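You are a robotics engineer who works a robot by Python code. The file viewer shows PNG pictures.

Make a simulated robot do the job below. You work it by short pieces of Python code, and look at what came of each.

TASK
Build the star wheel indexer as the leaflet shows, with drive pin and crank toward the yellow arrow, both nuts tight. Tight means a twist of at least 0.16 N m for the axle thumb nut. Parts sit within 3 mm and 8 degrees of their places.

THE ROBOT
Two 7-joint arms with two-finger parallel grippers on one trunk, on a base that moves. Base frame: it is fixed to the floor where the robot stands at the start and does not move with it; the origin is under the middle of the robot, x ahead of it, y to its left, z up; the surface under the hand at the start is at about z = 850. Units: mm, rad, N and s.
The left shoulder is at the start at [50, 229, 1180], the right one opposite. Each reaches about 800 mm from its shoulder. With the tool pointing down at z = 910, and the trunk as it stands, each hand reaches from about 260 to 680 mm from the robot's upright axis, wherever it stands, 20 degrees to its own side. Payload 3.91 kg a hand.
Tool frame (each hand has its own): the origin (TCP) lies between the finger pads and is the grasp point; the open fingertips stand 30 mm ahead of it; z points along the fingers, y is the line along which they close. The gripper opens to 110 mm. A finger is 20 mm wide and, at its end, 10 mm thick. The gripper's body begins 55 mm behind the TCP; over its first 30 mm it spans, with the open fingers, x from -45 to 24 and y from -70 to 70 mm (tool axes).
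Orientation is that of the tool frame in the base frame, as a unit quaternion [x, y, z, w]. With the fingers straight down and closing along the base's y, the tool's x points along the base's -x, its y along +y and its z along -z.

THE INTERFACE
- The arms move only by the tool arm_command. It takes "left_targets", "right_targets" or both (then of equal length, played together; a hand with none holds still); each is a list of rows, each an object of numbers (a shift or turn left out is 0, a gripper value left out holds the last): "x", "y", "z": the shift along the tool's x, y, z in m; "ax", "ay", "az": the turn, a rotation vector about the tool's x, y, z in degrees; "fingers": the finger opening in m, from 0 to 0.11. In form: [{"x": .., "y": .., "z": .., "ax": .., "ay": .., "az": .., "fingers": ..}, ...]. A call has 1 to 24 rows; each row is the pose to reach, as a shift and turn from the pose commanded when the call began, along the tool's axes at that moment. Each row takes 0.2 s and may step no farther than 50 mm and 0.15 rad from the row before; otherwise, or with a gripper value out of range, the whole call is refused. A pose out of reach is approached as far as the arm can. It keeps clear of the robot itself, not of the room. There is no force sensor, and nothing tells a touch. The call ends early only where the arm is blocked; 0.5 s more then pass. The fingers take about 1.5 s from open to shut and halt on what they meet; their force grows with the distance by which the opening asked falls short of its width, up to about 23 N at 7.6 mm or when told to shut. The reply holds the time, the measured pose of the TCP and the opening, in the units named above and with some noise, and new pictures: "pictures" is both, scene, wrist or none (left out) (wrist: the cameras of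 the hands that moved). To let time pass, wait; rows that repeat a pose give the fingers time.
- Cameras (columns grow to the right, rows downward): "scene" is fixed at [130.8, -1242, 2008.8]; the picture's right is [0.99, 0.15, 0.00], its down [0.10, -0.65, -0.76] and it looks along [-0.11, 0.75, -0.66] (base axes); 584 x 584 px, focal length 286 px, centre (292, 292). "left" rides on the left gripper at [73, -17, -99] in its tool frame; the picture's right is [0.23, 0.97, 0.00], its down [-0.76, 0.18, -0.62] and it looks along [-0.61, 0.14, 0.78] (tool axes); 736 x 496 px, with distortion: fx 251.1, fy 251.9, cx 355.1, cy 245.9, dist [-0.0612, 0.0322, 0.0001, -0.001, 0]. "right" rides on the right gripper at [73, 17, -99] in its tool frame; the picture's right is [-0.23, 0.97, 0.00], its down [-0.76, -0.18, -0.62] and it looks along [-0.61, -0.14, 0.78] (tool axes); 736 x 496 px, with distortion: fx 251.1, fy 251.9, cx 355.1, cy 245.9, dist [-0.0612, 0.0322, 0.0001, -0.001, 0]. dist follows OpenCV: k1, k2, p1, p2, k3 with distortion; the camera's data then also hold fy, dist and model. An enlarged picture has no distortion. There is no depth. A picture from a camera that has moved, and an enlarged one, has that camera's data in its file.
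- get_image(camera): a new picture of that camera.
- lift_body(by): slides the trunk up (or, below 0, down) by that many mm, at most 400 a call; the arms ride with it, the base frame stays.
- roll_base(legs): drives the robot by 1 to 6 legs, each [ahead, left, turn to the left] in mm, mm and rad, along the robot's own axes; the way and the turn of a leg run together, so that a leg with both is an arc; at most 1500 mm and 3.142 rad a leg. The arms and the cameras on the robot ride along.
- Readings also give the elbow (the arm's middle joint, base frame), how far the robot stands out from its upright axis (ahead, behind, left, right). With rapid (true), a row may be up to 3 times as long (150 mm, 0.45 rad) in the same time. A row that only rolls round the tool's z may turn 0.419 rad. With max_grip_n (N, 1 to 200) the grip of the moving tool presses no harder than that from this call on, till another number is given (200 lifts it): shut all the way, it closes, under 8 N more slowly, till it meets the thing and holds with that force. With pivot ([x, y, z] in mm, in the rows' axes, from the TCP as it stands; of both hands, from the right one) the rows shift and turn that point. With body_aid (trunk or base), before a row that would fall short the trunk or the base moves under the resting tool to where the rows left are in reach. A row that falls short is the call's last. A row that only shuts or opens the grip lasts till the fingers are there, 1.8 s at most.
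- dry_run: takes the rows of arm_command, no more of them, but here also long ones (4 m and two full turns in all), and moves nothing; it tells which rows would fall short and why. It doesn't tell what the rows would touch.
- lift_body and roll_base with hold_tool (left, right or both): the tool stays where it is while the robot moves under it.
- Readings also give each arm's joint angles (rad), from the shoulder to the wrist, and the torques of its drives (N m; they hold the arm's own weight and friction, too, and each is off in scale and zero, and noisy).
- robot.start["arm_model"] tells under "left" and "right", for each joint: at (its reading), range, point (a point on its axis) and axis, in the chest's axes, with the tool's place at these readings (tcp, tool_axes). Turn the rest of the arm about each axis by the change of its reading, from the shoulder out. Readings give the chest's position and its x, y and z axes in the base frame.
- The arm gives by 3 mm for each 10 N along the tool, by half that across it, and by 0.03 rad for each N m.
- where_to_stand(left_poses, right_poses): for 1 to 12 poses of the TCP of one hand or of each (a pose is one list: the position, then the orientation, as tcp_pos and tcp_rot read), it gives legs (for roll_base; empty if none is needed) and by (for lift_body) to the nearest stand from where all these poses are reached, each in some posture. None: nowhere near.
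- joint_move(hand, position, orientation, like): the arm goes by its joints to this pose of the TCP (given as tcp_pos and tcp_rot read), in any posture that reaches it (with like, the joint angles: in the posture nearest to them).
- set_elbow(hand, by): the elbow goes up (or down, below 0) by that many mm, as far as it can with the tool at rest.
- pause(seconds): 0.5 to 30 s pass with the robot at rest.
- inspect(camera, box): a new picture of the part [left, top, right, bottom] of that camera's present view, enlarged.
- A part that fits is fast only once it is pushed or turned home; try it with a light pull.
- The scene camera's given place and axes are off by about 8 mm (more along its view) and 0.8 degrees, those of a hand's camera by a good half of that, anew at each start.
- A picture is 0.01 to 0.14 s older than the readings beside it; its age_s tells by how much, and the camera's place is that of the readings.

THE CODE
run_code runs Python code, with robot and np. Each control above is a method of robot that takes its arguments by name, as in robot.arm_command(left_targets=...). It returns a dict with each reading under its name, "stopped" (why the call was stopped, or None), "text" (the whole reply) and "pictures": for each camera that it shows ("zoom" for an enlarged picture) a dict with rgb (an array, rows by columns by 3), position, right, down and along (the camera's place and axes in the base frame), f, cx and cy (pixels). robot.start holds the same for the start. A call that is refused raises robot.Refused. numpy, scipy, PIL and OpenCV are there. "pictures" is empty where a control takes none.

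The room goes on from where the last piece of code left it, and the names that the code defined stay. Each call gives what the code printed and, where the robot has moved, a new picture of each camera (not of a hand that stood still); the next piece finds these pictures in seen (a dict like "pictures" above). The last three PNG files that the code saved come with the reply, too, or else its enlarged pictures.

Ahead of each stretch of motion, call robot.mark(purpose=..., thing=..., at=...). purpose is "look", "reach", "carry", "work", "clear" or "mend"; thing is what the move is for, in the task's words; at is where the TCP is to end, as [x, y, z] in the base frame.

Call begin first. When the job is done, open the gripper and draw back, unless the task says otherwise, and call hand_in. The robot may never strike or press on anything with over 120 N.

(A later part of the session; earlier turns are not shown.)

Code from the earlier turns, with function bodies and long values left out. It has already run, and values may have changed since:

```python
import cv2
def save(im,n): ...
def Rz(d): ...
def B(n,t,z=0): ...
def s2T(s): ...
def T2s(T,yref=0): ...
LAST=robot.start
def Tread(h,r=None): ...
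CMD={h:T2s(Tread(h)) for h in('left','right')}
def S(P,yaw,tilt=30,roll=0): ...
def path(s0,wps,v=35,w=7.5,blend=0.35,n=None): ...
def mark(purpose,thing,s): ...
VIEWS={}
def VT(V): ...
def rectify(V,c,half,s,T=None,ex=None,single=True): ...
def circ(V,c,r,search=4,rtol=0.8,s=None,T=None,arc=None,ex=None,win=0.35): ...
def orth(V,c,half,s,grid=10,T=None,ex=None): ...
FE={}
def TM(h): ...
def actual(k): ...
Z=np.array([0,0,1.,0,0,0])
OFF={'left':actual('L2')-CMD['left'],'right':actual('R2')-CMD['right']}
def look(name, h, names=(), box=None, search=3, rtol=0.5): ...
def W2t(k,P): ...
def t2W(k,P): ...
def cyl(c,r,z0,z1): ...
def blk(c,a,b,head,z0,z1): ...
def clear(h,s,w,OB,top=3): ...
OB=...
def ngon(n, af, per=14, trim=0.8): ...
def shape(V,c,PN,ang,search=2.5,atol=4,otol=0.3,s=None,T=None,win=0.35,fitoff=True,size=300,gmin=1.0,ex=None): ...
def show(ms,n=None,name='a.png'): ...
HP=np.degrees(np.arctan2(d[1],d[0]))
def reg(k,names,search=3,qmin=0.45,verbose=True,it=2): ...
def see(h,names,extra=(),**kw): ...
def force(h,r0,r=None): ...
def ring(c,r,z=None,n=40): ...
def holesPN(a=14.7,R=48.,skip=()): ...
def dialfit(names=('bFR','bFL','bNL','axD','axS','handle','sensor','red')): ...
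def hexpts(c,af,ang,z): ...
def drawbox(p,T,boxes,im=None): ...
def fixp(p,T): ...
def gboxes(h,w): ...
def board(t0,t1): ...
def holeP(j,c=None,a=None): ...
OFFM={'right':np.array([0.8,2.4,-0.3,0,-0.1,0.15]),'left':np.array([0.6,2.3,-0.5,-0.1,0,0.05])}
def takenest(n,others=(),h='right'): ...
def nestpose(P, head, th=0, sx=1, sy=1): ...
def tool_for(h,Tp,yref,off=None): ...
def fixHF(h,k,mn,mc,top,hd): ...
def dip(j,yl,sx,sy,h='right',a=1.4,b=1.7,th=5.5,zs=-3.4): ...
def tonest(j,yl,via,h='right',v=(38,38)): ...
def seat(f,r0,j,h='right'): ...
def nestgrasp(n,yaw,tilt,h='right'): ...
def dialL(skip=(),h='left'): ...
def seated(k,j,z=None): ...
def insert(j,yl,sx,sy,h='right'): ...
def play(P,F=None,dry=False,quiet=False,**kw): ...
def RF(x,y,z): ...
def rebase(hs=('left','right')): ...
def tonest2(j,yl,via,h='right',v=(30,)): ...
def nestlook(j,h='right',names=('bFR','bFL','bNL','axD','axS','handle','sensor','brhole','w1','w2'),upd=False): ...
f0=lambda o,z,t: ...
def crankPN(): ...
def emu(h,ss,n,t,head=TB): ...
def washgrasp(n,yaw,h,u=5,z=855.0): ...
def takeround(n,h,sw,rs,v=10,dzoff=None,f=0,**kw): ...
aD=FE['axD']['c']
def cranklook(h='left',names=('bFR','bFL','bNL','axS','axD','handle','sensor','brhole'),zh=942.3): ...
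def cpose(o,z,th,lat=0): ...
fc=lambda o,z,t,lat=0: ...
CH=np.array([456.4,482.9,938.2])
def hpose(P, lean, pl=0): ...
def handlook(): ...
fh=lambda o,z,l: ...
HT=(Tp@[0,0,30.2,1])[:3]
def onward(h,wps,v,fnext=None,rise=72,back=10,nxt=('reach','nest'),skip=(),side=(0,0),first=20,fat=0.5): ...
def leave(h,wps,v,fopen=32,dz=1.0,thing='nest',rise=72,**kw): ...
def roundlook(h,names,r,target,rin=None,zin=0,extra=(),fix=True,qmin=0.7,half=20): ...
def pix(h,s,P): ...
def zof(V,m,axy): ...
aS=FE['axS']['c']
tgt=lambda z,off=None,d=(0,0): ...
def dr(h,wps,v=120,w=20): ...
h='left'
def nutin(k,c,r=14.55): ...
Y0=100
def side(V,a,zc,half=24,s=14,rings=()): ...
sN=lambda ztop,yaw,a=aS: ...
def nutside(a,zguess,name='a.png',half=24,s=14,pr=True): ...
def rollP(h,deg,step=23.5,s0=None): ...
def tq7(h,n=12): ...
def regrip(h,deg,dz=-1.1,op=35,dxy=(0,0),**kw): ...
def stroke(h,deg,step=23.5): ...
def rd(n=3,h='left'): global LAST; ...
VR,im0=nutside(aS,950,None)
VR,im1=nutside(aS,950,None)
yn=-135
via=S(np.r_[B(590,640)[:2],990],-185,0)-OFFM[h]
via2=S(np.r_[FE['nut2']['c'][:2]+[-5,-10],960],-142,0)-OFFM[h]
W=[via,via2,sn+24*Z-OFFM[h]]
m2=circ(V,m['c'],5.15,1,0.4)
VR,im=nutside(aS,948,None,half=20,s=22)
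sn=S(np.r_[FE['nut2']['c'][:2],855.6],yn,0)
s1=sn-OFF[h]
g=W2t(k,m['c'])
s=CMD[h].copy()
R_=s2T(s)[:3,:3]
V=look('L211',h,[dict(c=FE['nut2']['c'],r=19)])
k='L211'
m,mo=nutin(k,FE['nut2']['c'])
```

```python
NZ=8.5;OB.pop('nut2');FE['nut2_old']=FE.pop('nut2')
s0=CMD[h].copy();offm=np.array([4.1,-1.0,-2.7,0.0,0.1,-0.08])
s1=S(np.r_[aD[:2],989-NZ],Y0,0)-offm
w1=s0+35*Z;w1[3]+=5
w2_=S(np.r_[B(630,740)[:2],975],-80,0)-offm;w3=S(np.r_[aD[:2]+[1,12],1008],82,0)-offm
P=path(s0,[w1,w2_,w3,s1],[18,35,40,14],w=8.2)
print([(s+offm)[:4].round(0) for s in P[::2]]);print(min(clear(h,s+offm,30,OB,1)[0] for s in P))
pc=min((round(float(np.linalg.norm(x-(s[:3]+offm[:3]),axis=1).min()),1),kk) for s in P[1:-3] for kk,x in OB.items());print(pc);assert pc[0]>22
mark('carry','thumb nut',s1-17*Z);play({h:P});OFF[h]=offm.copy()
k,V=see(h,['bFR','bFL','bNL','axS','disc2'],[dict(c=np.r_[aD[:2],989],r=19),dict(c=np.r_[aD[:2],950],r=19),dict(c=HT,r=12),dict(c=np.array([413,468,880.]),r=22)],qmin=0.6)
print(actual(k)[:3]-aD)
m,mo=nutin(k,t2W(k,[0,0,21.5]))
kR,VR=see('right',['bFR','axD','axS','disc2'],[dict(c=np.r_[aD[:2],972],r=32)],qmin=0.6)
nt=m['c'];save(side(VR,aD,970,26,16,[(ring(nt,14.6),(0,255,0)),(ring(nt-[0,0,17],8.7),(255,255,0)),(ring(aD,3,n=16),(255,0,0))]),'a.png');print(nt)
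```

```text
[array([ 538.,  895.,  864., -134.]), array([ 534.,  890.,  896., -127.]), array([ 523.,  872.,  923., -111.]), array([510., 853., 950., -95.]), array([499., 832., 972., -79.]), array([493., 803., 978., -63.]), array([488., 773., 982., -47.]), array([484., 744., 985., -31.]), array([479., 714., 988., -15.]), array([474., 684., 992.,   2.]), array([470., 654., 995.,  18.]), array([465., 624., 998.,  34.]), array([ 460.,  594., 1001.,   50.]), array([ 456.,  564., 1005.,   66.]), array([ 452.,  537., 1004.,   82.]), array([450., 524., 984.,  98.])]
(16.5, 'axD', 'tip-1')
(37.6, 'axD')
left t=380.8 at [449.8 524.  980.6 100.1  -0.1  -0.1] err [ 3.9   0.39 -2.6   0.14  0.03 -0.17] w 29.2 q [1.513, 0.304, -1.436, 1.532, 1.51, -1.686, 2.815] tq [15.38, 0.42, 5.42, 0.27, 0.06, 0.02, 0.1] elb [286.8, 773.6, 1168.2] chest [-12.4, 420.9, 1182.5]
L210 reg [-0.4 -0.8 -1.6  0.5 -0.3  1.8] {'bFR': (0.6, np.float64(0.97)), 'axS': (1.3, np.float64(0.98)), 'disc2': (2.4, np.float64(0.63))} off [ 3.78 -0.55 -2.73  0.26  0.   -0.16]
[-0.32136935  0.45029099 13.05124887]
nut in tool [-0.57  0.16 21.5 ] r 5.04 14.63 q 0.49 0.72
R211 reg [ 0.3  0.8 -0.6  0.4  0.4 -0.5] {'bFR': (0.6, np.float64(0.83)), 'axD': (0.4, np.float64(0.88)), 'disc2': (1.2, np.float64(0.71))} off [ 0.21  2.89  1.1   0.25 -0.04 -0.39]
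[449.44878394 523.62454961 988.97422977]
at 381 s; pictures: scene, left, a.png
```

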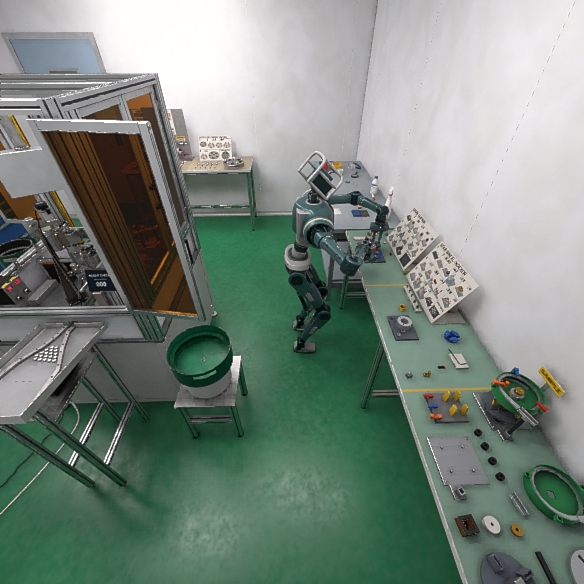

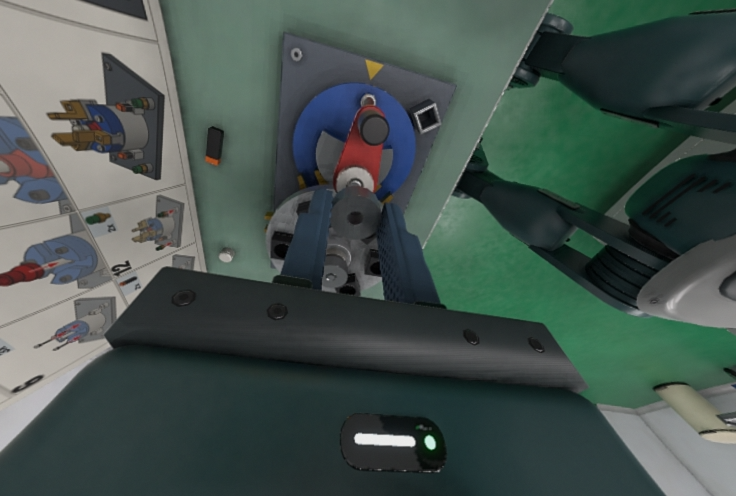

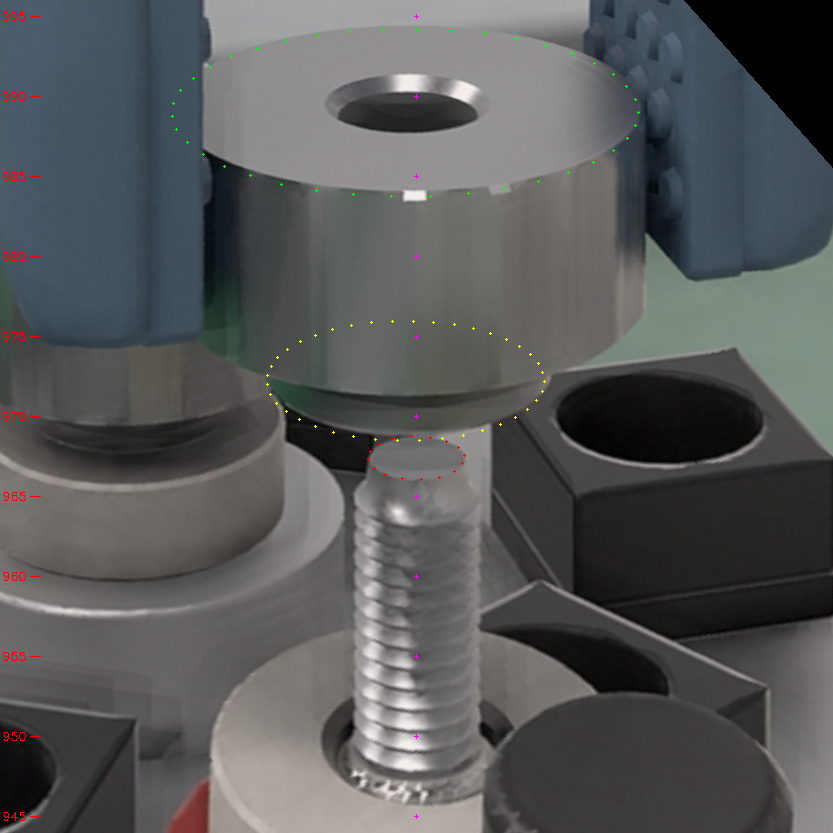

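```python
off=np.array([3.65,-0.25,-2.7,0,0,0]);TRP=VT(VR).copy()
sN=lambda ztop,yaw,a=aD:S(np.r_[a[:2],ztop-NZ],yaw,0)-np.r_[off[:3],0,0,0]
P=np.array([sN(z,Y0) for z in (987.5,985,982,979,976,973.5,971.3,969.8)])
r0=LAST;mark('work','thumb nut',sN(966,Y0));play({h:P});print('force',force(h,r0))
VR,im=nutside(aD,970)
```

```text
left t=382.5 at [449.3 522.5 963.5 100.1  -0.1  -0.2] err [ 2.93 -0.45 -0.5   0.14 -0.06 -0.25] w 29.2 q [1.482, 0.304, -1.452, 1.532, 1.48, -1.658, 2.812] tq [12.56, -0.6, 4.14, 0.06, -0.16, 0.11, -0.07] elb [285.6, 774.8, 1157.8] chest [-12.6, 420.7, 1182.6]
force [-0.9  0.3  5.4]
at 383 s; pictures: scene, left, a.png
```

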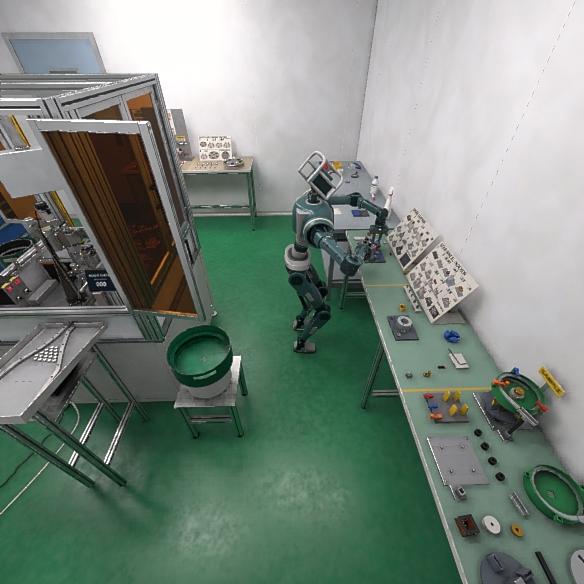

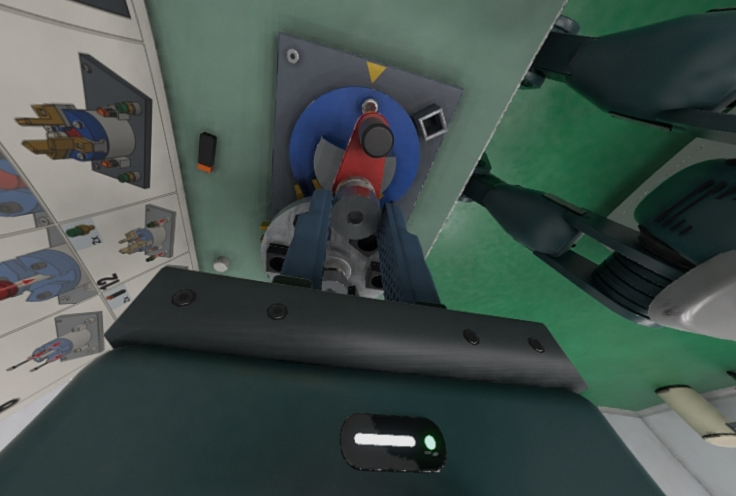

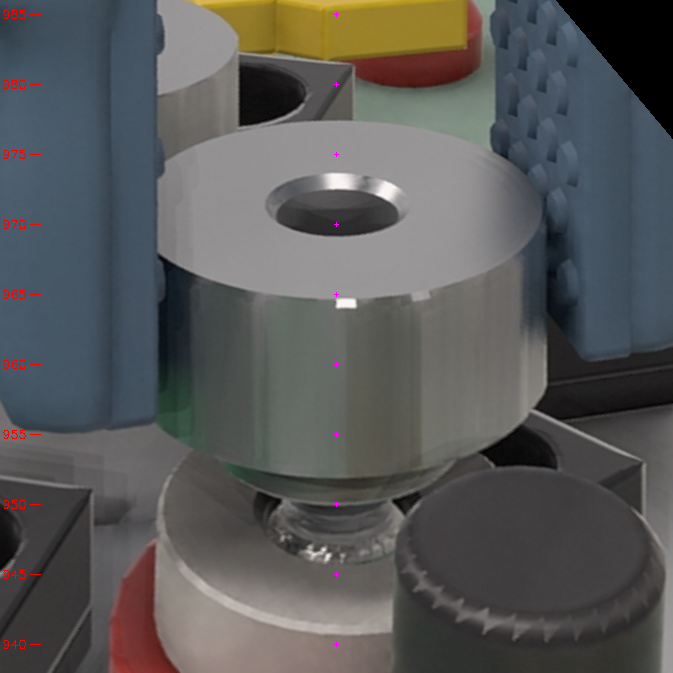

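```python
def crankang():
    kR,VR=see('right',['bFR','disc2','hole2'][:2],[dict(c=HT,r=14),dict(c=np.r_[CH[:2],938],r=14)],qmin=0.6,verbose=False)
    m=circ(VR,HT,7.6,4,0.6);d=m['c']-aD;print('handle top',m['c'].round(1),'r %.2f q %.2f'%(m['r'],m['q']),'heading-HP %.1f rad %.1f'%(np.degrees(np.arctan2(d[1],d[0]))-HP,np.hypot(*d[:2])));return m
ims=[];crankang()
stroke(h,315);crankang()
r=regrip(h,315,dz=-0.7,op=34.5);print('regrip w',r['left_width'],T2s(Tread(h),CMD[h][3]).round(1),r['left_joint torques'])
VR,im=nutside(aD,968,None);ims.append(im);crankang()
stroke(h,315)
VR,im=nutside(aD,968,None);ims.append(im);crankang()
save(np.hstack(ims),'b.png')
```

```text
handle top [457.3 483.3 968.2] r 7.75 q 0.47 heading-HP 0.6 rad 40.1
t 386.0 at [ 449.9  522.1  962.3 -214.7    0.     0. ] err [ 3.51 -0.81 -1.7   0.34  0.    0.  ] w 29.2 tq [14.23, -0.12, 5.44, 0.16, -0.11, 0.0, -0.01] F [-0.5 -0.1  1.1]
handle top [457.4 483.3 968.2] r 7.69 q 0.37 heading-HP 0.7 rad 40.1
regrip w 28.6 [449.9 522.6 961.3 100.3   0.1   0.1] [14.27, 0.08, 5.34, -0.03, -0.3, 0.18, -0.06]
handle top [457.2 483.2 968.2] r 7.77 q 0.36 heading-HP 0.5 rad 40.1
t 394.3 at [ 450.8  522.8  959.1 -215.    -0.2    0.1] err [ 4.39 -0.07 -4.2  -0.02 -0.22  0.07] w 28.5 tq [17.47, 0.5, 6.96, 0.16, -0.07, -0.18, 0.03] F [-0.  -1.  -5.2]
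handle top [457.4 483.2 968.2] r 7.73 q 0.37 heading-HP 0.8 rad 40.1
at 394 s; pictures: scene, left, b.png
```

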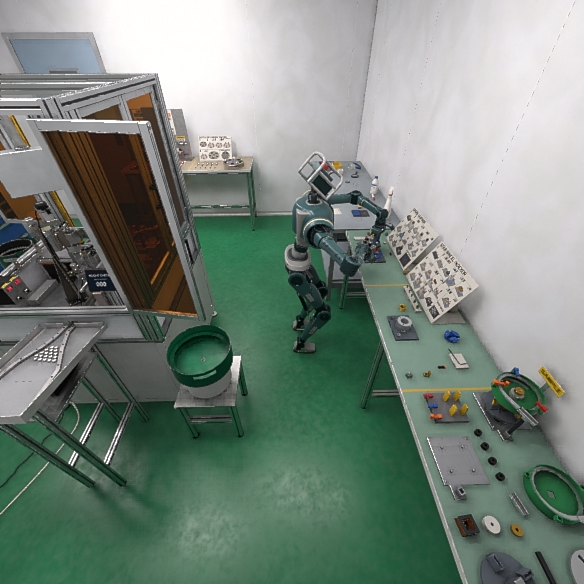

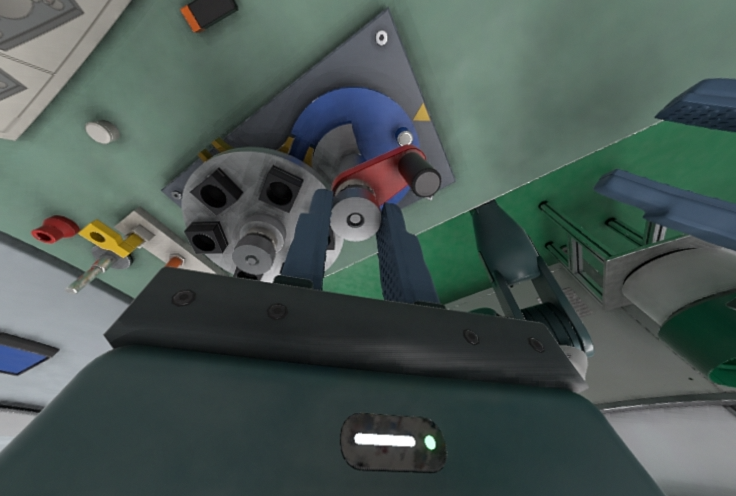

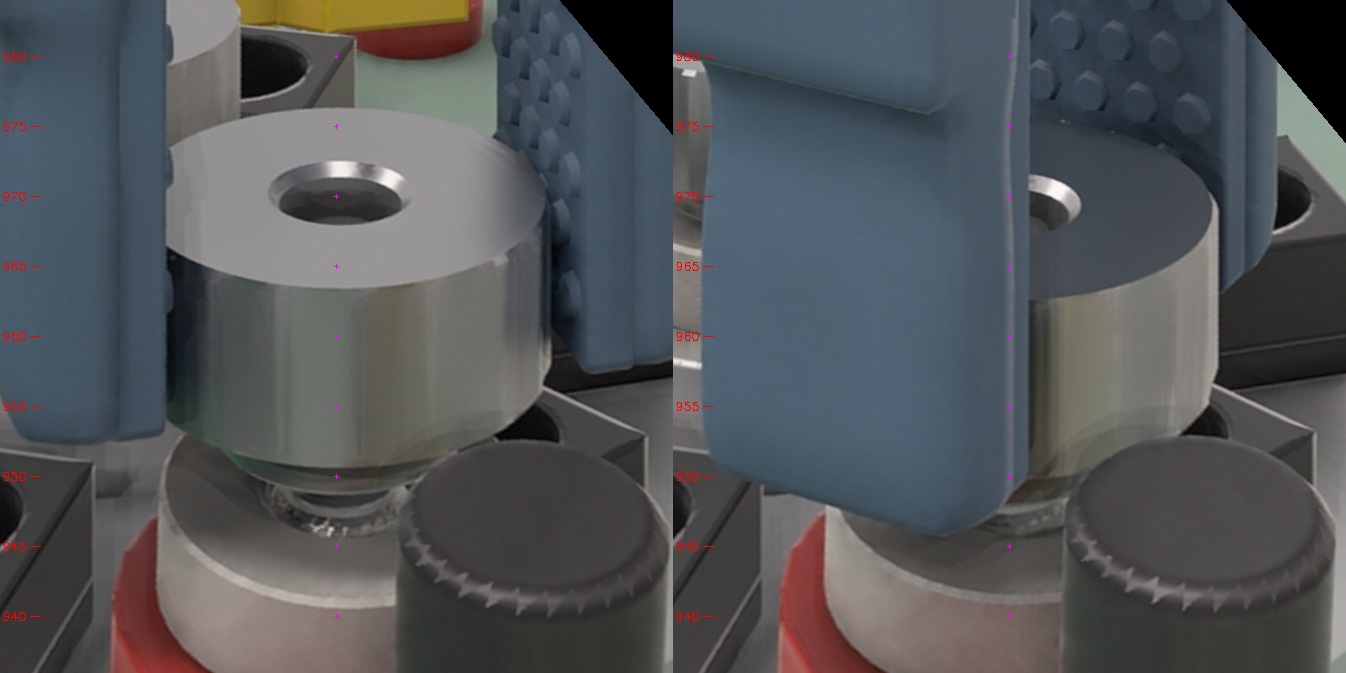

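```python
ims=[]
for i in range(2):
    r=regrip(h,315,dz=-1.2 if i==0 else -1.1,op=34.5);print('regrip w',r['left_width'],T2s(Tread(h),CMD[h][3]).round(1),r['left_joint torques'])
    VR,im=nutside(aD,966,None);ims.append(im)
    stroke(h,315);crankang()
VR,im=nutside(aD,966,None);ims.append(im)
save(np.hstack([cv2.resize(x,(500,500),interpolation=cv2.INTER_AREA) for x in ims]),'b.png')
```

```text
regrip w 29.3 [450.2 523.6 960.  100.    0.1   0.2] [15.06, -0.18, 5.14, -0.02, -0.45, 0.16, -0.01]
t 402.1 at [ 448.8  523.2  958.7 -214.8   -0.2    0.1] err [ 2.39  0.33 -3.4   0.2  -0.22  0.07] w 29.2 tq [16.86, -0.66, 6.63, -0.61, -0.47, 0.57, 0.02] F [-3.4  1.2 -1.9]
handle top [457.1 483.2 968.2] r 7.81 q 0.40 heading-HP 0.3 rad 40.1
regrip w 28.5 [451.2 521.9 958.7 100.6   0.2  -0.1] [12.74, -0.55, 4.58, 1.23, 0.43, -0.04, 0.01]
t 410.5 at [ 449.6  522.9  957.4 -214.8    0.3    0. ] err [ 3.21  0.   -3.6   0.2   0.25  0.04] w 28.5 tq [13.3, 0.31, 5.02, 1.5, 0.49, -0.16, -0.03] F [2.4 0.5 1.8]
handle top [456.9 485.7 968.2] r 7.88 q 0.45 heading-HP 0.7 rad 37.6
at 410 s; pictures: scene, b.png
```

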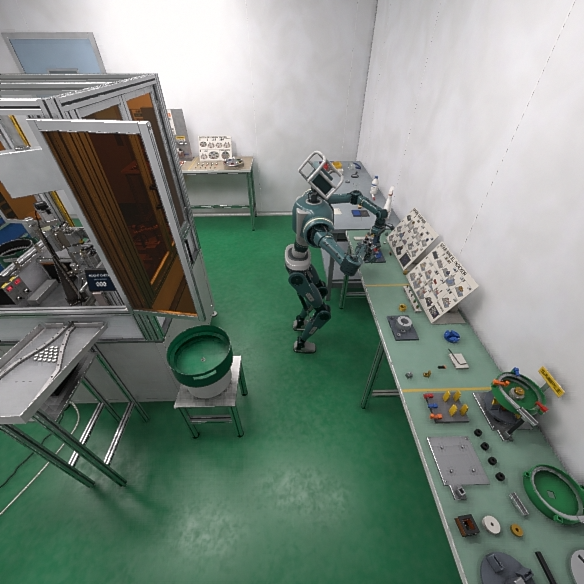

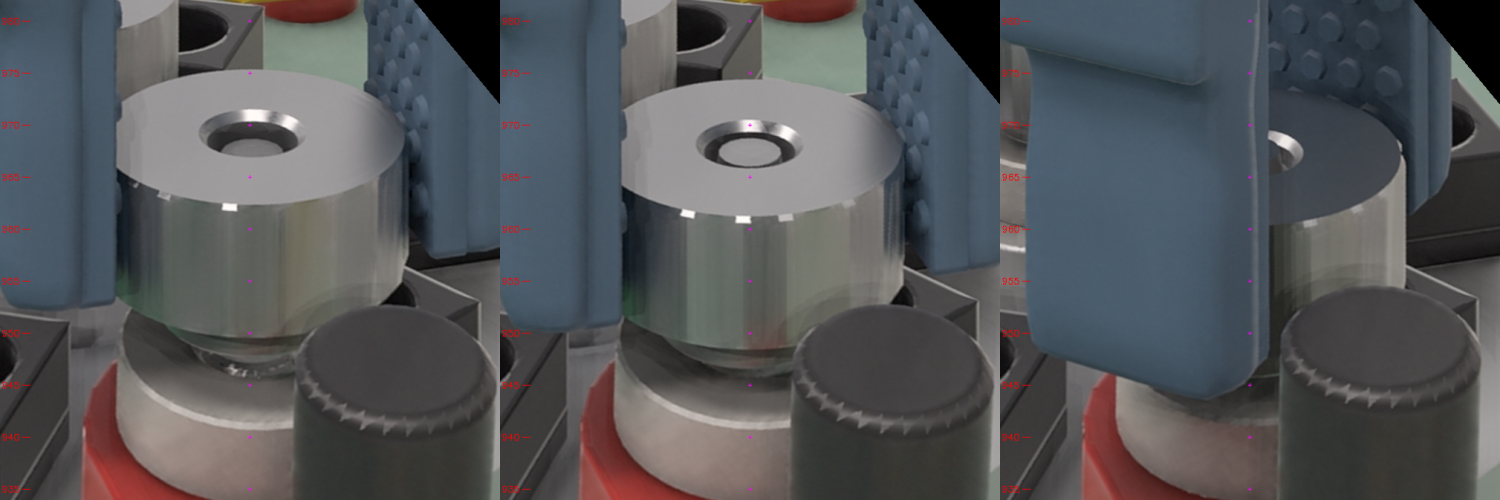

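```python
r=regrip(h,315,dz=-0.7,op=34);print('regrip w',r['left_width'],T2s(Tread(h),CMD[h][3]).round(1),r['left_joint torques'])
VR,im0=nutside(aD,966,None);crankang()
stroke(h,170);crankang()
VR,im1=nutside(aD,966,None);save(np.hstack([im0,im1]),'b.png')
```

```text
regrip w 29.2 [449.2 523.4 957.2 100.5  -0.1  -0.3] [14.18, 0.05, 4.97, 0.84, 0.14, -0.04, 0.03]
handle top [456.8 485.6 968.2] r 7.88 q 0.48 heading-HP 0.6 rad 37.7
t 417.9 at [451.1 523.4 956.7 -69.5  -0.2  -0.3] err [ 4.71  0.45 -3.6   0.46 -0.2  -0.28] w 28.7 tq [17.21, 0.27, 6.53, 0.19, -0.42, 0.28, -0.15] F [-2.3  0.1 -2.8]
handle top [457.5 485.  968.2] r 7.16 q 0.36 heading-HP 1.4 rad 38.4
at 418 s; pictures: scene, left, b.png
```

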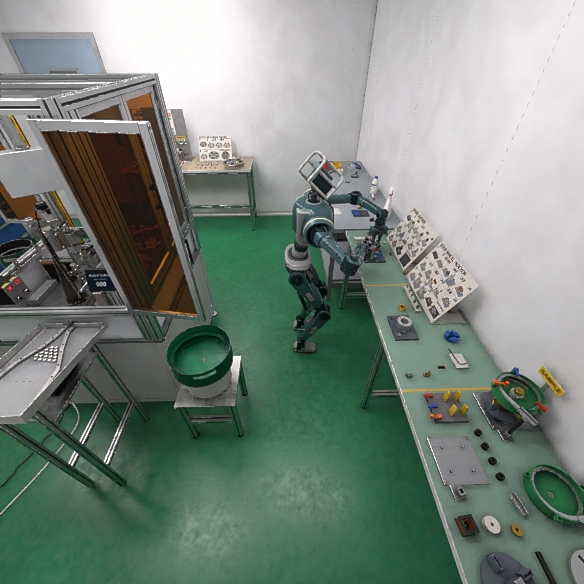

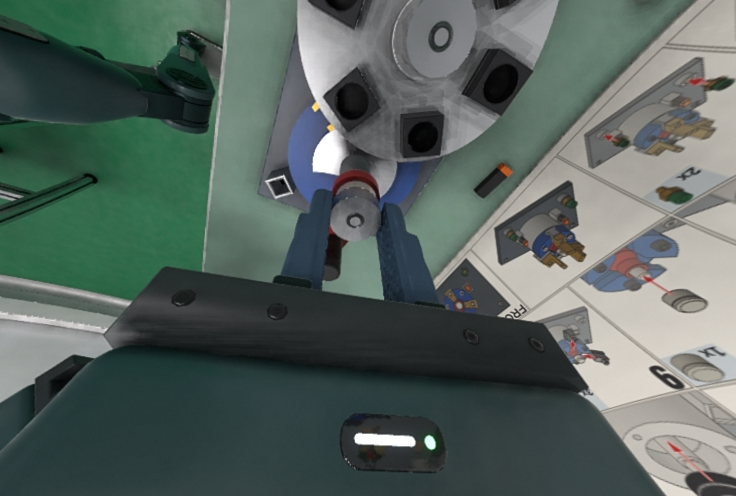

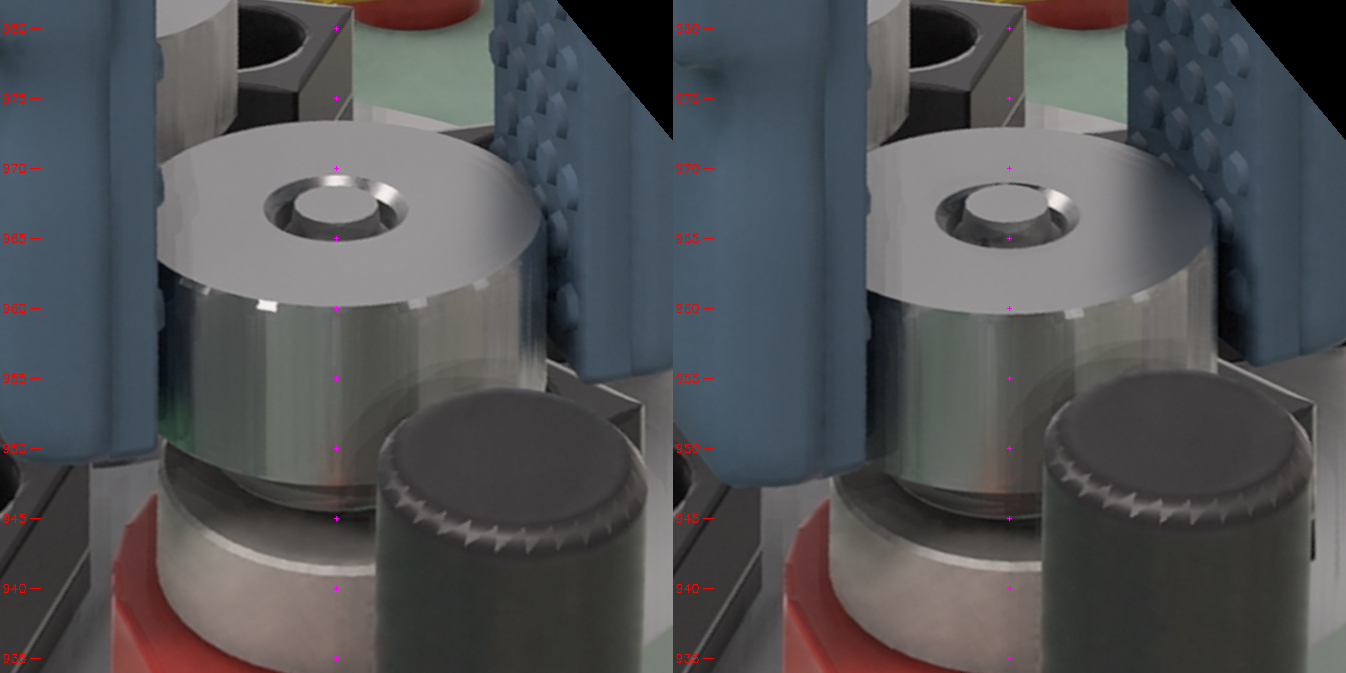

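```python
ims=[im1[230:520]]
for d in (14,14,14):
    stroke(h,d,step=12);VR,im=nutside(aD,966,None);ims.append(im[230:520])
crankang()
save(np.vstack([np.hstack(ims[:2]),np.hstack(ims[2:])]),'b.png')
```

```text
t 418.9 at [451.3 523.1 957.1 -83.   -0.3  -0. ] err [ 4.92  0.22 -3.2   0.97 -0.32 -0.02] w 28.2 tq [15.84, -0.29, 6.17, 0.07, -0.3, 0.0, -0.3] F [-1.2 -0.4 -1.6]
t 419.9 at [450.4 521.3 958.3 -97.4  -0.3   0. ] err [ 4.   -1.58 -2.    0.62 -0.32  0.02] w 28.8 tq [15.7, -0.62, 6.13, 0.03, -0.23, 0.09, -0.33] F [-1.2  0.1 -1.2]
t 421.3 at [ 451.   521.6  959.2 -111.6   -0.1    0.2] err [ 4.58 -1.31 -1.1   0.4  -0.13  0.19] w 29.3 tq [14.5, 1.09, 5.54, 0.29, -0.13, -0.33, -0.13] F [ 0.2 -1.5 -0.1]
handle top [457.4 485.3 968.2] r 7.20 q 0.30 heading-HP 1.3 rad 38.1
at 421 s; pictures: scene, left, b.png
```

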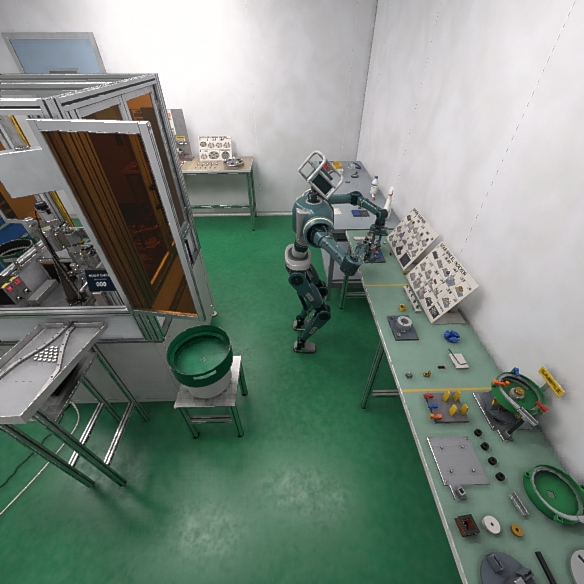

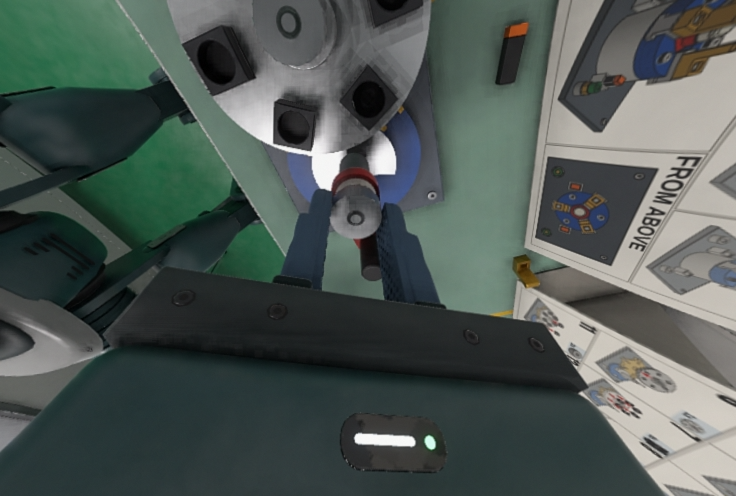

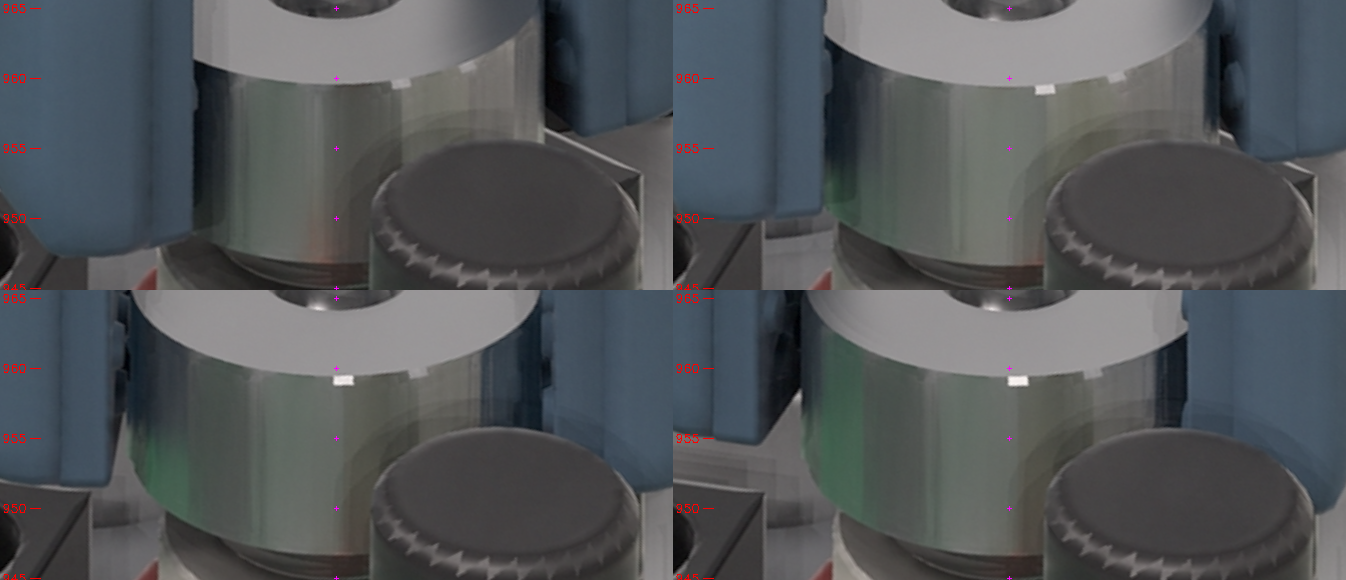

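```python
c0=np.array([406.3,468.3,880.])
res={}
for kk in [x for x in VIEWS if x[1:].isdigit() and int(x[1:])>=159]:
    V=VIEWS[kk]
    if 'Tr' not in V:continue
    im,lab,g=rectify(V,c0,12,3)
    if (lab>=0).mean()<0.98:continue
    fs=max(V['ts'][i]['f'] for i in np.unique(lab[lab>=0]))
    if fs<900:continue
    res[kk]=V
print(list(res))
sel=[x for x in res if x in('R163','R168','R174','R185','R188','L176','L210','R159','R186','L167')]
save(np.vstack([np.hstack([cv2.putText(orth(res[x],c0,22,8,10),x,(150,340),0,0.7,(255,255,0),2) for x in (sel+sel)[i:i+4]]) for i in (0,4)]),'a.png')
for x in sel:print(x,VT(res[x])[:3,3].round(0))
```

```text
['R163', 'L166', 'R168', 'R174', 'L176', 'R185', 'R188', 'L200', 'L201', 'L210']
R163 [ 353.  577. 1059.]
R168 [ 439.  326. 1136.]
R174 [ 439.  326. 1136.]
L176 [ 453.  509. 1123.]
R185 [ 474.  517. 1124.]
R188 [ 426.  288. 1074.]
L210 [ 481.  454. 1111.]
at 421 s; pictures: a.png
```

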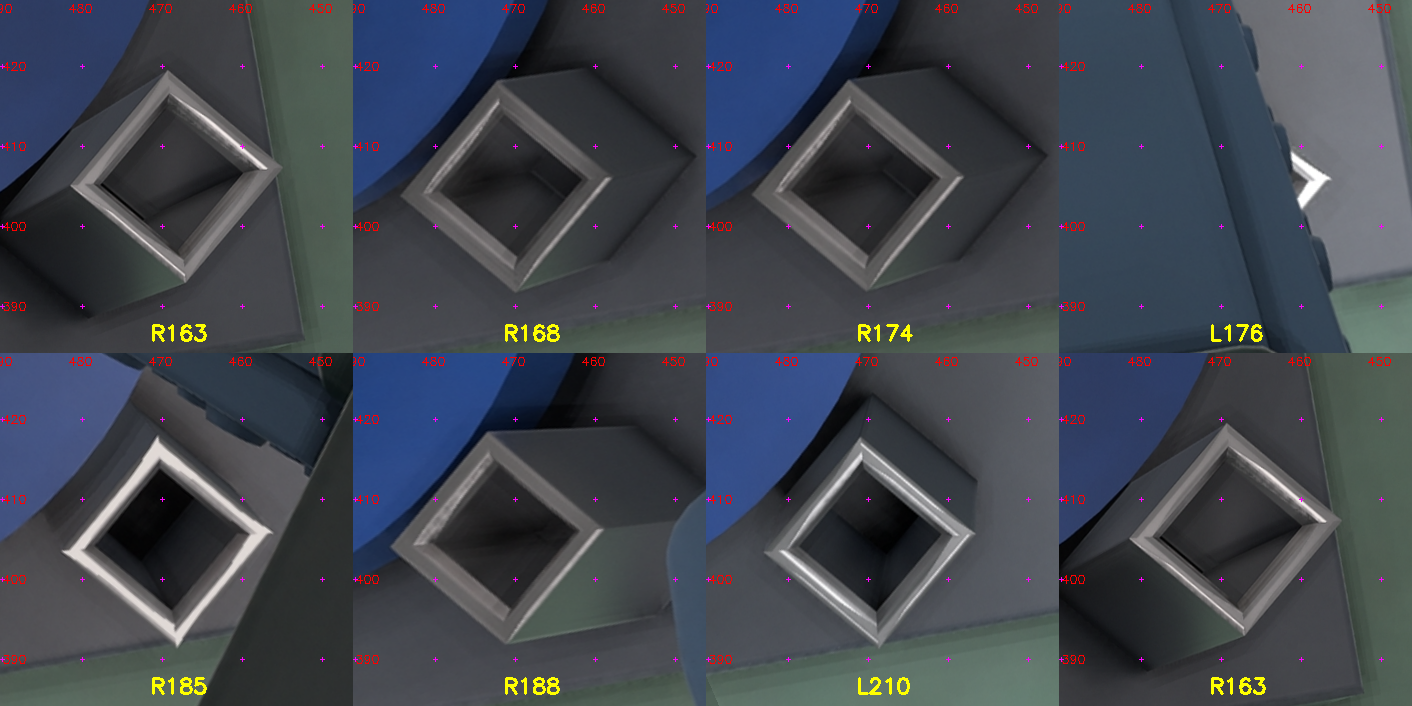

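```python
def tri_fit(views,c,fit,it=2):
    c=np.array(c,float)
    for _ in range(it):
        A=np.zeros((3,3));b=np.zeros(3);ms={}
        for kk in views:
            m=fit(VIEWS[kk],c)
            if m is None or m['q']<0.45:continue
            o=VT(VIEWS[kk])[:3,3];d=m['c']-o;d/=np.linalg.norm(d);M=np.eye(3)-np.outer(d,d);A+=M;b+=M@o;ms[kk]=m
        c=np.linalg.solve(A,b)
    return c,ms
c,ms=tri_fit(['R163','R168','R185','R188','L210'],[405.5,469.3,882.5],lambda V,c:shape(V,c,ngon(4,18.4),50,2,3,0.3));print(c);show(ms)
print('to axle',np.degrees(np.arctan2(*(aD-c)[[1,0]])),np.hypot(*(aD-c)[:2]));SK=c
cb=np.array([468,779.5,892.])
vs=[]
for kk,V in VIEWS.items():
    if 'Tr' not in V:continue
    im,lab,g=rectify(V,cb,18,2)
    if (lab>=0).mean()>0.9 and max(V['ts'][i]['f'] for i in np.unique(lab[lab>=0]))>900:vs.append(kk)
print([(x,VT(VIEWS[x])[:3,3].round(0)) for x in vs])
```

```text
[405.46171126 469.84936736 882.59348276]
R163 [405.52 469.83 882.59] r/off 0.11 q 0.91 ang 49.79
R168 [405.39 469.75 882.59] r/off 0.14 q 1.00 ang 49.89
R185 [405.37 469.92 882.59] r/off -0.36 q 0.96 ang 50.60
R188 [405.49 469.93 882.59] r/off 0.18 q 1.00 ang 49.87
L210 [405.55 469.82 882.59] r/off -0.12 q 0.96 ang 50.59
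to axle 49.82900387727512 69.10752539083124
[('L0', array([ 251.,  456., 1244.])), ('L1', array([ 267.,  246., 1245.])), ('L5', array([ 418.,  637., 1154.])), ('L8', array([ 542.,  808., 1060.])), ('R125', array([ 492.,  573., 1080.])), ('R126', array([ 511.,  571., 1068.])), ('R127', array([ 494.,  571., 1063.])), ('R129', array([ 487.,  602., 1082.])), ('R131', array([ 477.,  585., 1072.])), ('R132', array([ 485.,  599., 1066.])), ('R135', array([ 470.,  648., 1079.])), ('R136', array([ 464.,  666., 1070.])), ('R137', array([ 469.,  652., 1063.])), ('R141', array([ 410.,  550., 1081.])), ('R142', array([ 395.,  540., 1071.])), ('R143', array([ 410.,  548., 1065.])), ('R149', array([ 394.,  614., 1079.])), ('R150', array([ 398.,  632., 1071.])), ('R151', array([ 398.,  632., 1071.])), ('R152', array([ 395.,  613., 1061.])), ('R160', array([ 355.,  571., 1073.])), ('R161', array([ 364.,  584., 1069.])), ('R162', array([ 353.,  577., 1059.])), ('R163', array([ 353.,  577., 1059.])), ('L166', array([ 393.,  839., 1160.])), ('L172', array([ 378.,  781., 1053.])), ('R188', array([ 426.,  288., 1074.])), ('L189', array([ 434.,  630., 1113.])), ('L191', array([ 325.,  913., 1006.])), ('L193', array([ 467.,  541., 1093.])), ('R194', array([ 426.,  289., 1074.])), ('R195', array([ 426.,  289., 1074.])), ('R196', array([ 426.,  289., 1074.])), ('R197', array([ 426.,  289., 1074.])), ('R198', array([ 426.,  289., 1074.])), ('R199', array([ 426.,  289., 1074.])), ('R200', array([ 426.,  289., 1074.])), ('R201', array([ 426.,  289., 1074.])), ('R202', array([ 426.,  289., 1074.])), ('R203', array([ 426.,  289., 1074.])), ('R204', array([ 426.,  289., 1074.])), ('R205', array([ 426.,  289., 1074.])), ('L200', array([ 506.,  585., 1067.])), ('R206', array([ 426.,  289., 1074.])), ('R207',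 array([ 426.,  289., 1074.])), ('L201', array([ 500.,  571., 1067.])), ('L208', array([ 577.,  963., 1007.])), ('R209', array([ 426.,  289., 1074.])), ('R211', array([ 426.,  289., 1074.])), ('R212', array([ 426.,  289., 1074.])), ('R215', array([ 426.,  289., 1074.])), ('R217', array([ 426.,  289., 1074.])), ('R219', array([ 426.,  289., 1074.])), ('R221', array([ 426.,  289., 1074.])), ('R223', array([ 426.,  289., 1074.])), ('R224', array([ 426.,  289., 1074.])), ('R227', array([ 426.,  289., 1074.])), ('R228', array([ 426.,  289., 1074.])), ('R229', array([ 426.,  289., 1074.])), ('R230', array([ 426.,  289., 1074.]))]
at 421 s; pictures: a.png
```

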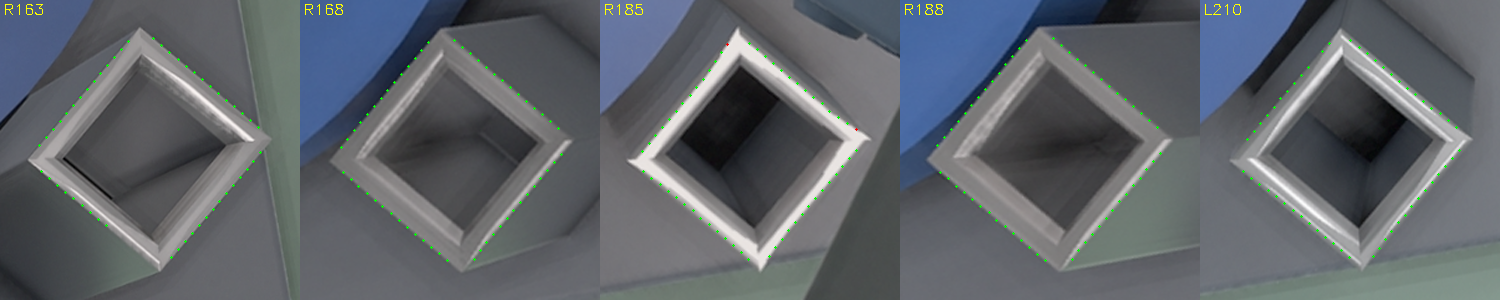

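```python
cb=np.array([470,779.5,892.3])
save(np.hstack([cv2.putText(orth(VIEWS[x],cb,32,7,10),x,(150,440),0,0.7,(255,255,0),2) for x in ('L8','L172','L189')]),'a.png')
ims=[]
for x in ('L189','L200','R149'):
    ims.append(side(VIEWS[x],np.array([466,779,875.]),875,32,7))
save(np.hstack(ims),'b.png')
print([k_ for k_ in VIEWS][:40]);import os;print(sorted(f for f in os.listdir('.') if not f[0].isdigit())[:60])
```

```text
['L0', 'R0', 'R1', 'L1', 'L2', 'R2', 'L3', 'R3', 'R4', 'L5', 'R5', 'L6', 'L7', 'L8', 'L9', 'L10', 'L11', 'R6', 'R7', 'R8', 'R9', 'L12', 'L13', 'R10', 'R11', 'L14', 'R12', 'L101', 'L102', 'L103', 'L104', 'L105', 'L106', 'L107', 'L108', 'R109', 'R110', 'R111', 'R112', 'R113']
['.link', '.mark', '.new', '.shown', 'a.png', 'b.png', 'c.png', 'now.json', 'pics', 'printed.txt']
at 421 s; pictures: a.png, b.png
```

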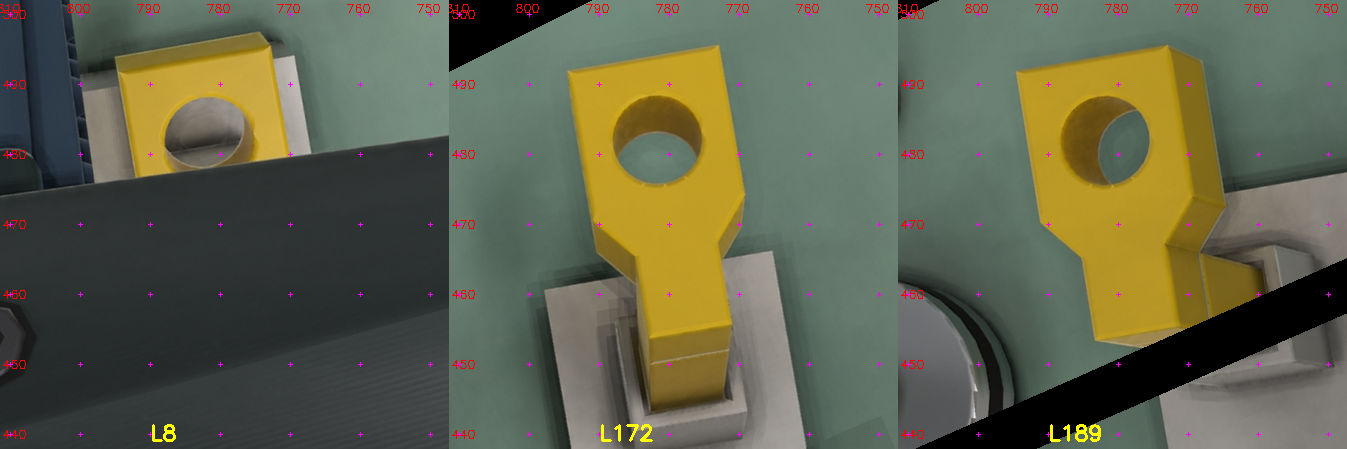

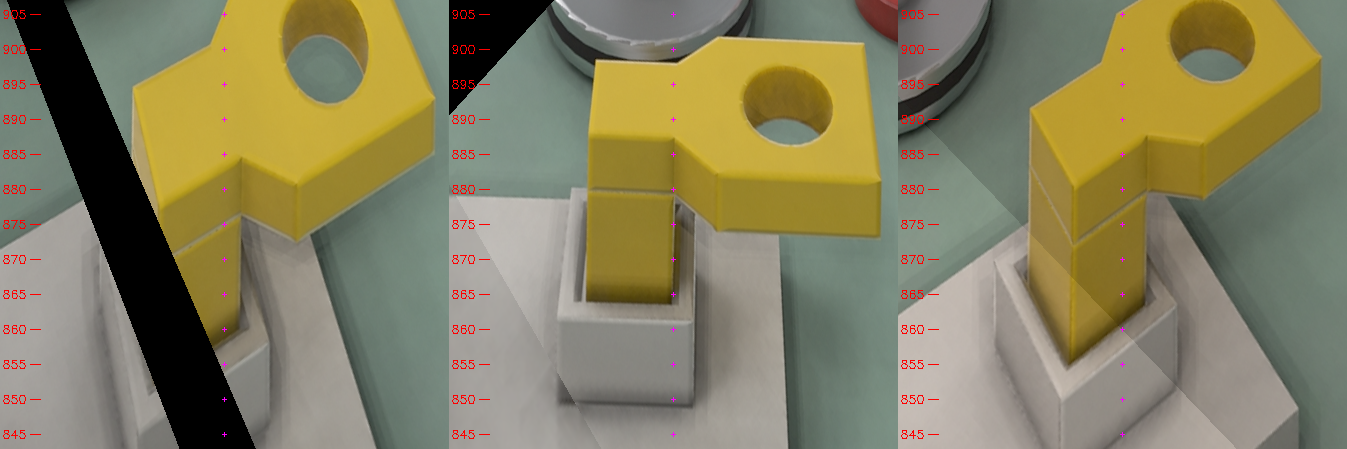

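```python
h='left'
def brPN():
    P=[];N=[]
    def seg(a,b,n):
        a,b=np.array(a,float),np.array(b,float);d=(b-a)/np.linalg.norm(b-a)
        for u_ in np.linspace(0.1,0.9,n):P.append(a+(b-a)*u_);N.append([d[1],-d[0]])
    seg((12.5,-11),(33.3,-11),16);seg((33.3,-11),(33.3,11),16);seg((33.3,11),(12.5,11),16);seg((6,6),(-6,6),8);seg((-6,6),(-6,-6),8);seg((-6,-6),(6,-6),8)
    return np.array(P),np.array(N)
BPN=brPN()
cb,ms=tri_fit(['L172','L189','L200','R149','R160','R137','R127'],[460.3,778.1,892.3],lambda V,c:shape(V,c,BPN,9.8,2,2,0.3));print(cb);show(ms)
chh,ms2=tri_fit(['L172','L189','L200','R149','R160','R137','R127'],FE['brhole']['c'],lambda V,c:circ(V,c,6.45,2,0.3));print(chh,np.hypot(*(chh-cb)[:2]))
OB['axD']=np.vstack([cyl(aD,5,940,967.4),cyl(aD,12,880,942),cyl(aD,15,942,966.5)]);OB['handle']=cyl(np.array([456.7,483.2]),8,940,971.5)
OB['bracket']=np.vstack([blk(cb,12,12,9.8,860,892.3),blk(cb+23*Rz(9.8)[:,0],21,22,9.8,885,892.3),blk(cb+10*Rz(9.8)[:,0],5,17,9.8,885,892.3),blk(cb,19,19,9.8,860,872)])
OFFM['left']=np.array([3.3,-0.5,-3.9,0.15,0.15,0.0])
sb=S(np.r_[(cb-3.8*Rz(9.8)[:,0])[:2],882.3],-170.2,30);print(clear(h,sb,28,OB,3))
OFF[h]=np.array([4.2,-0.6,-2,0,0,0])
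via=S(np.r_[B(530,600)[:2],1003],-140,14)-OFFM[h];via2=S(np.r_[sb[:2]+[0,-14],975],-164,27)-OFFM[h]
leave(h,[via,via2,sb+26*Z-OFFM[h]],[42,42,22],fopen=34.5,dz=0.5,thing='thumb nut',rise=40,back=0,fnext=28,nxt=('reach','bracket'))
k,V=see(h,['brhole','sensor','red','bFL','axS','bNL'],[dict(c=cb+14*Rz(9.8)[:,0],r=26)],qmin=0.65)
m=shape(V,cb,BPN,9.8,2,2,0.3);show(dict(b=m),name='b.png');print(actual(k),sb);KB1=k
```

```text
[460.54152638 778.17844738 892.57740762]
L172 [460.58 778.16 892.65] r/off -0.07 q 0.89 ang 9.89
L189 [460.61 777.99 892.65] r/off 0.13 q 0.89 ang 9.28
L200 [460.65 778.14 892.65] r/off 0.38 q 0.90 ang 8.81
R149 [460.58 778.02 892.65] r/off 0.07 q 0.89 ang 9.09
R160 [460.34 778.62 892.65] r/off -0.19 q 0.90 ang 8.94
R137 [460.41 777.99 892.65] r/off 0.11 q 0.68 ang 9.21
R127 [460.66 777.9  892.65] r/off 0.26 q 0.56 ang 9.00
[481.9596525  781.84905123 892.51849742] 21.730381006718687
[(6.5, 'bracket', 'tip-1'), (17.3, 'holder', 'tip-1'), (24.7, 'sensor', 'up1')]
clearance [((15.1, 'bracket', 'tip-1'), 14), ((20.2, 'bracket', 'tip-1'), 13), ((23.5, 'axD', 'tip1'), 2)] 15
left t=425.4 at [ 457.3  777.   909.3 -170.    29.9    0.2] err [ 3.84 -1.01 -2.91  0.4   0.05  0.19] w 27.9 q [1.421, 1.089, -1.667, 1.965, 0.958, -1.093, -2.075] tq [10.43, 1.2, 4.99, 0.62, -0.48, 0.24, 0.03] elb [116.7, 943.2, 1157.4] chest [-12.0, 421.1, 1182.3]
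L232 reg [ 1.2 -0.9 -0.4 -0.3  0.1 -0.7] {'brhole': (0.8, np.float64(0.85)), 'sensor': (0.7, np.float64(1.0)), 'red': (0.9, np.float64(0.91)), 'bFL': (0.2, np.float64(0.8)), 'axS': (0.3, np.float64(0.88))} off [ 2.98 -0.78 -4.29  0.39  0.12  0.15]
b [460.67 778.32 892.58] r/off 0.20 q 0.79 ang 9.91
[ 456.48092004  777.2516055   907.9053821  -169.9625769    29.96777315    0.14781175] [ 456.79697637  777.53165129  882.3        -170.2          30.            0.        ]
at 425 s; pictures: scene, left, a.png, b.png
```

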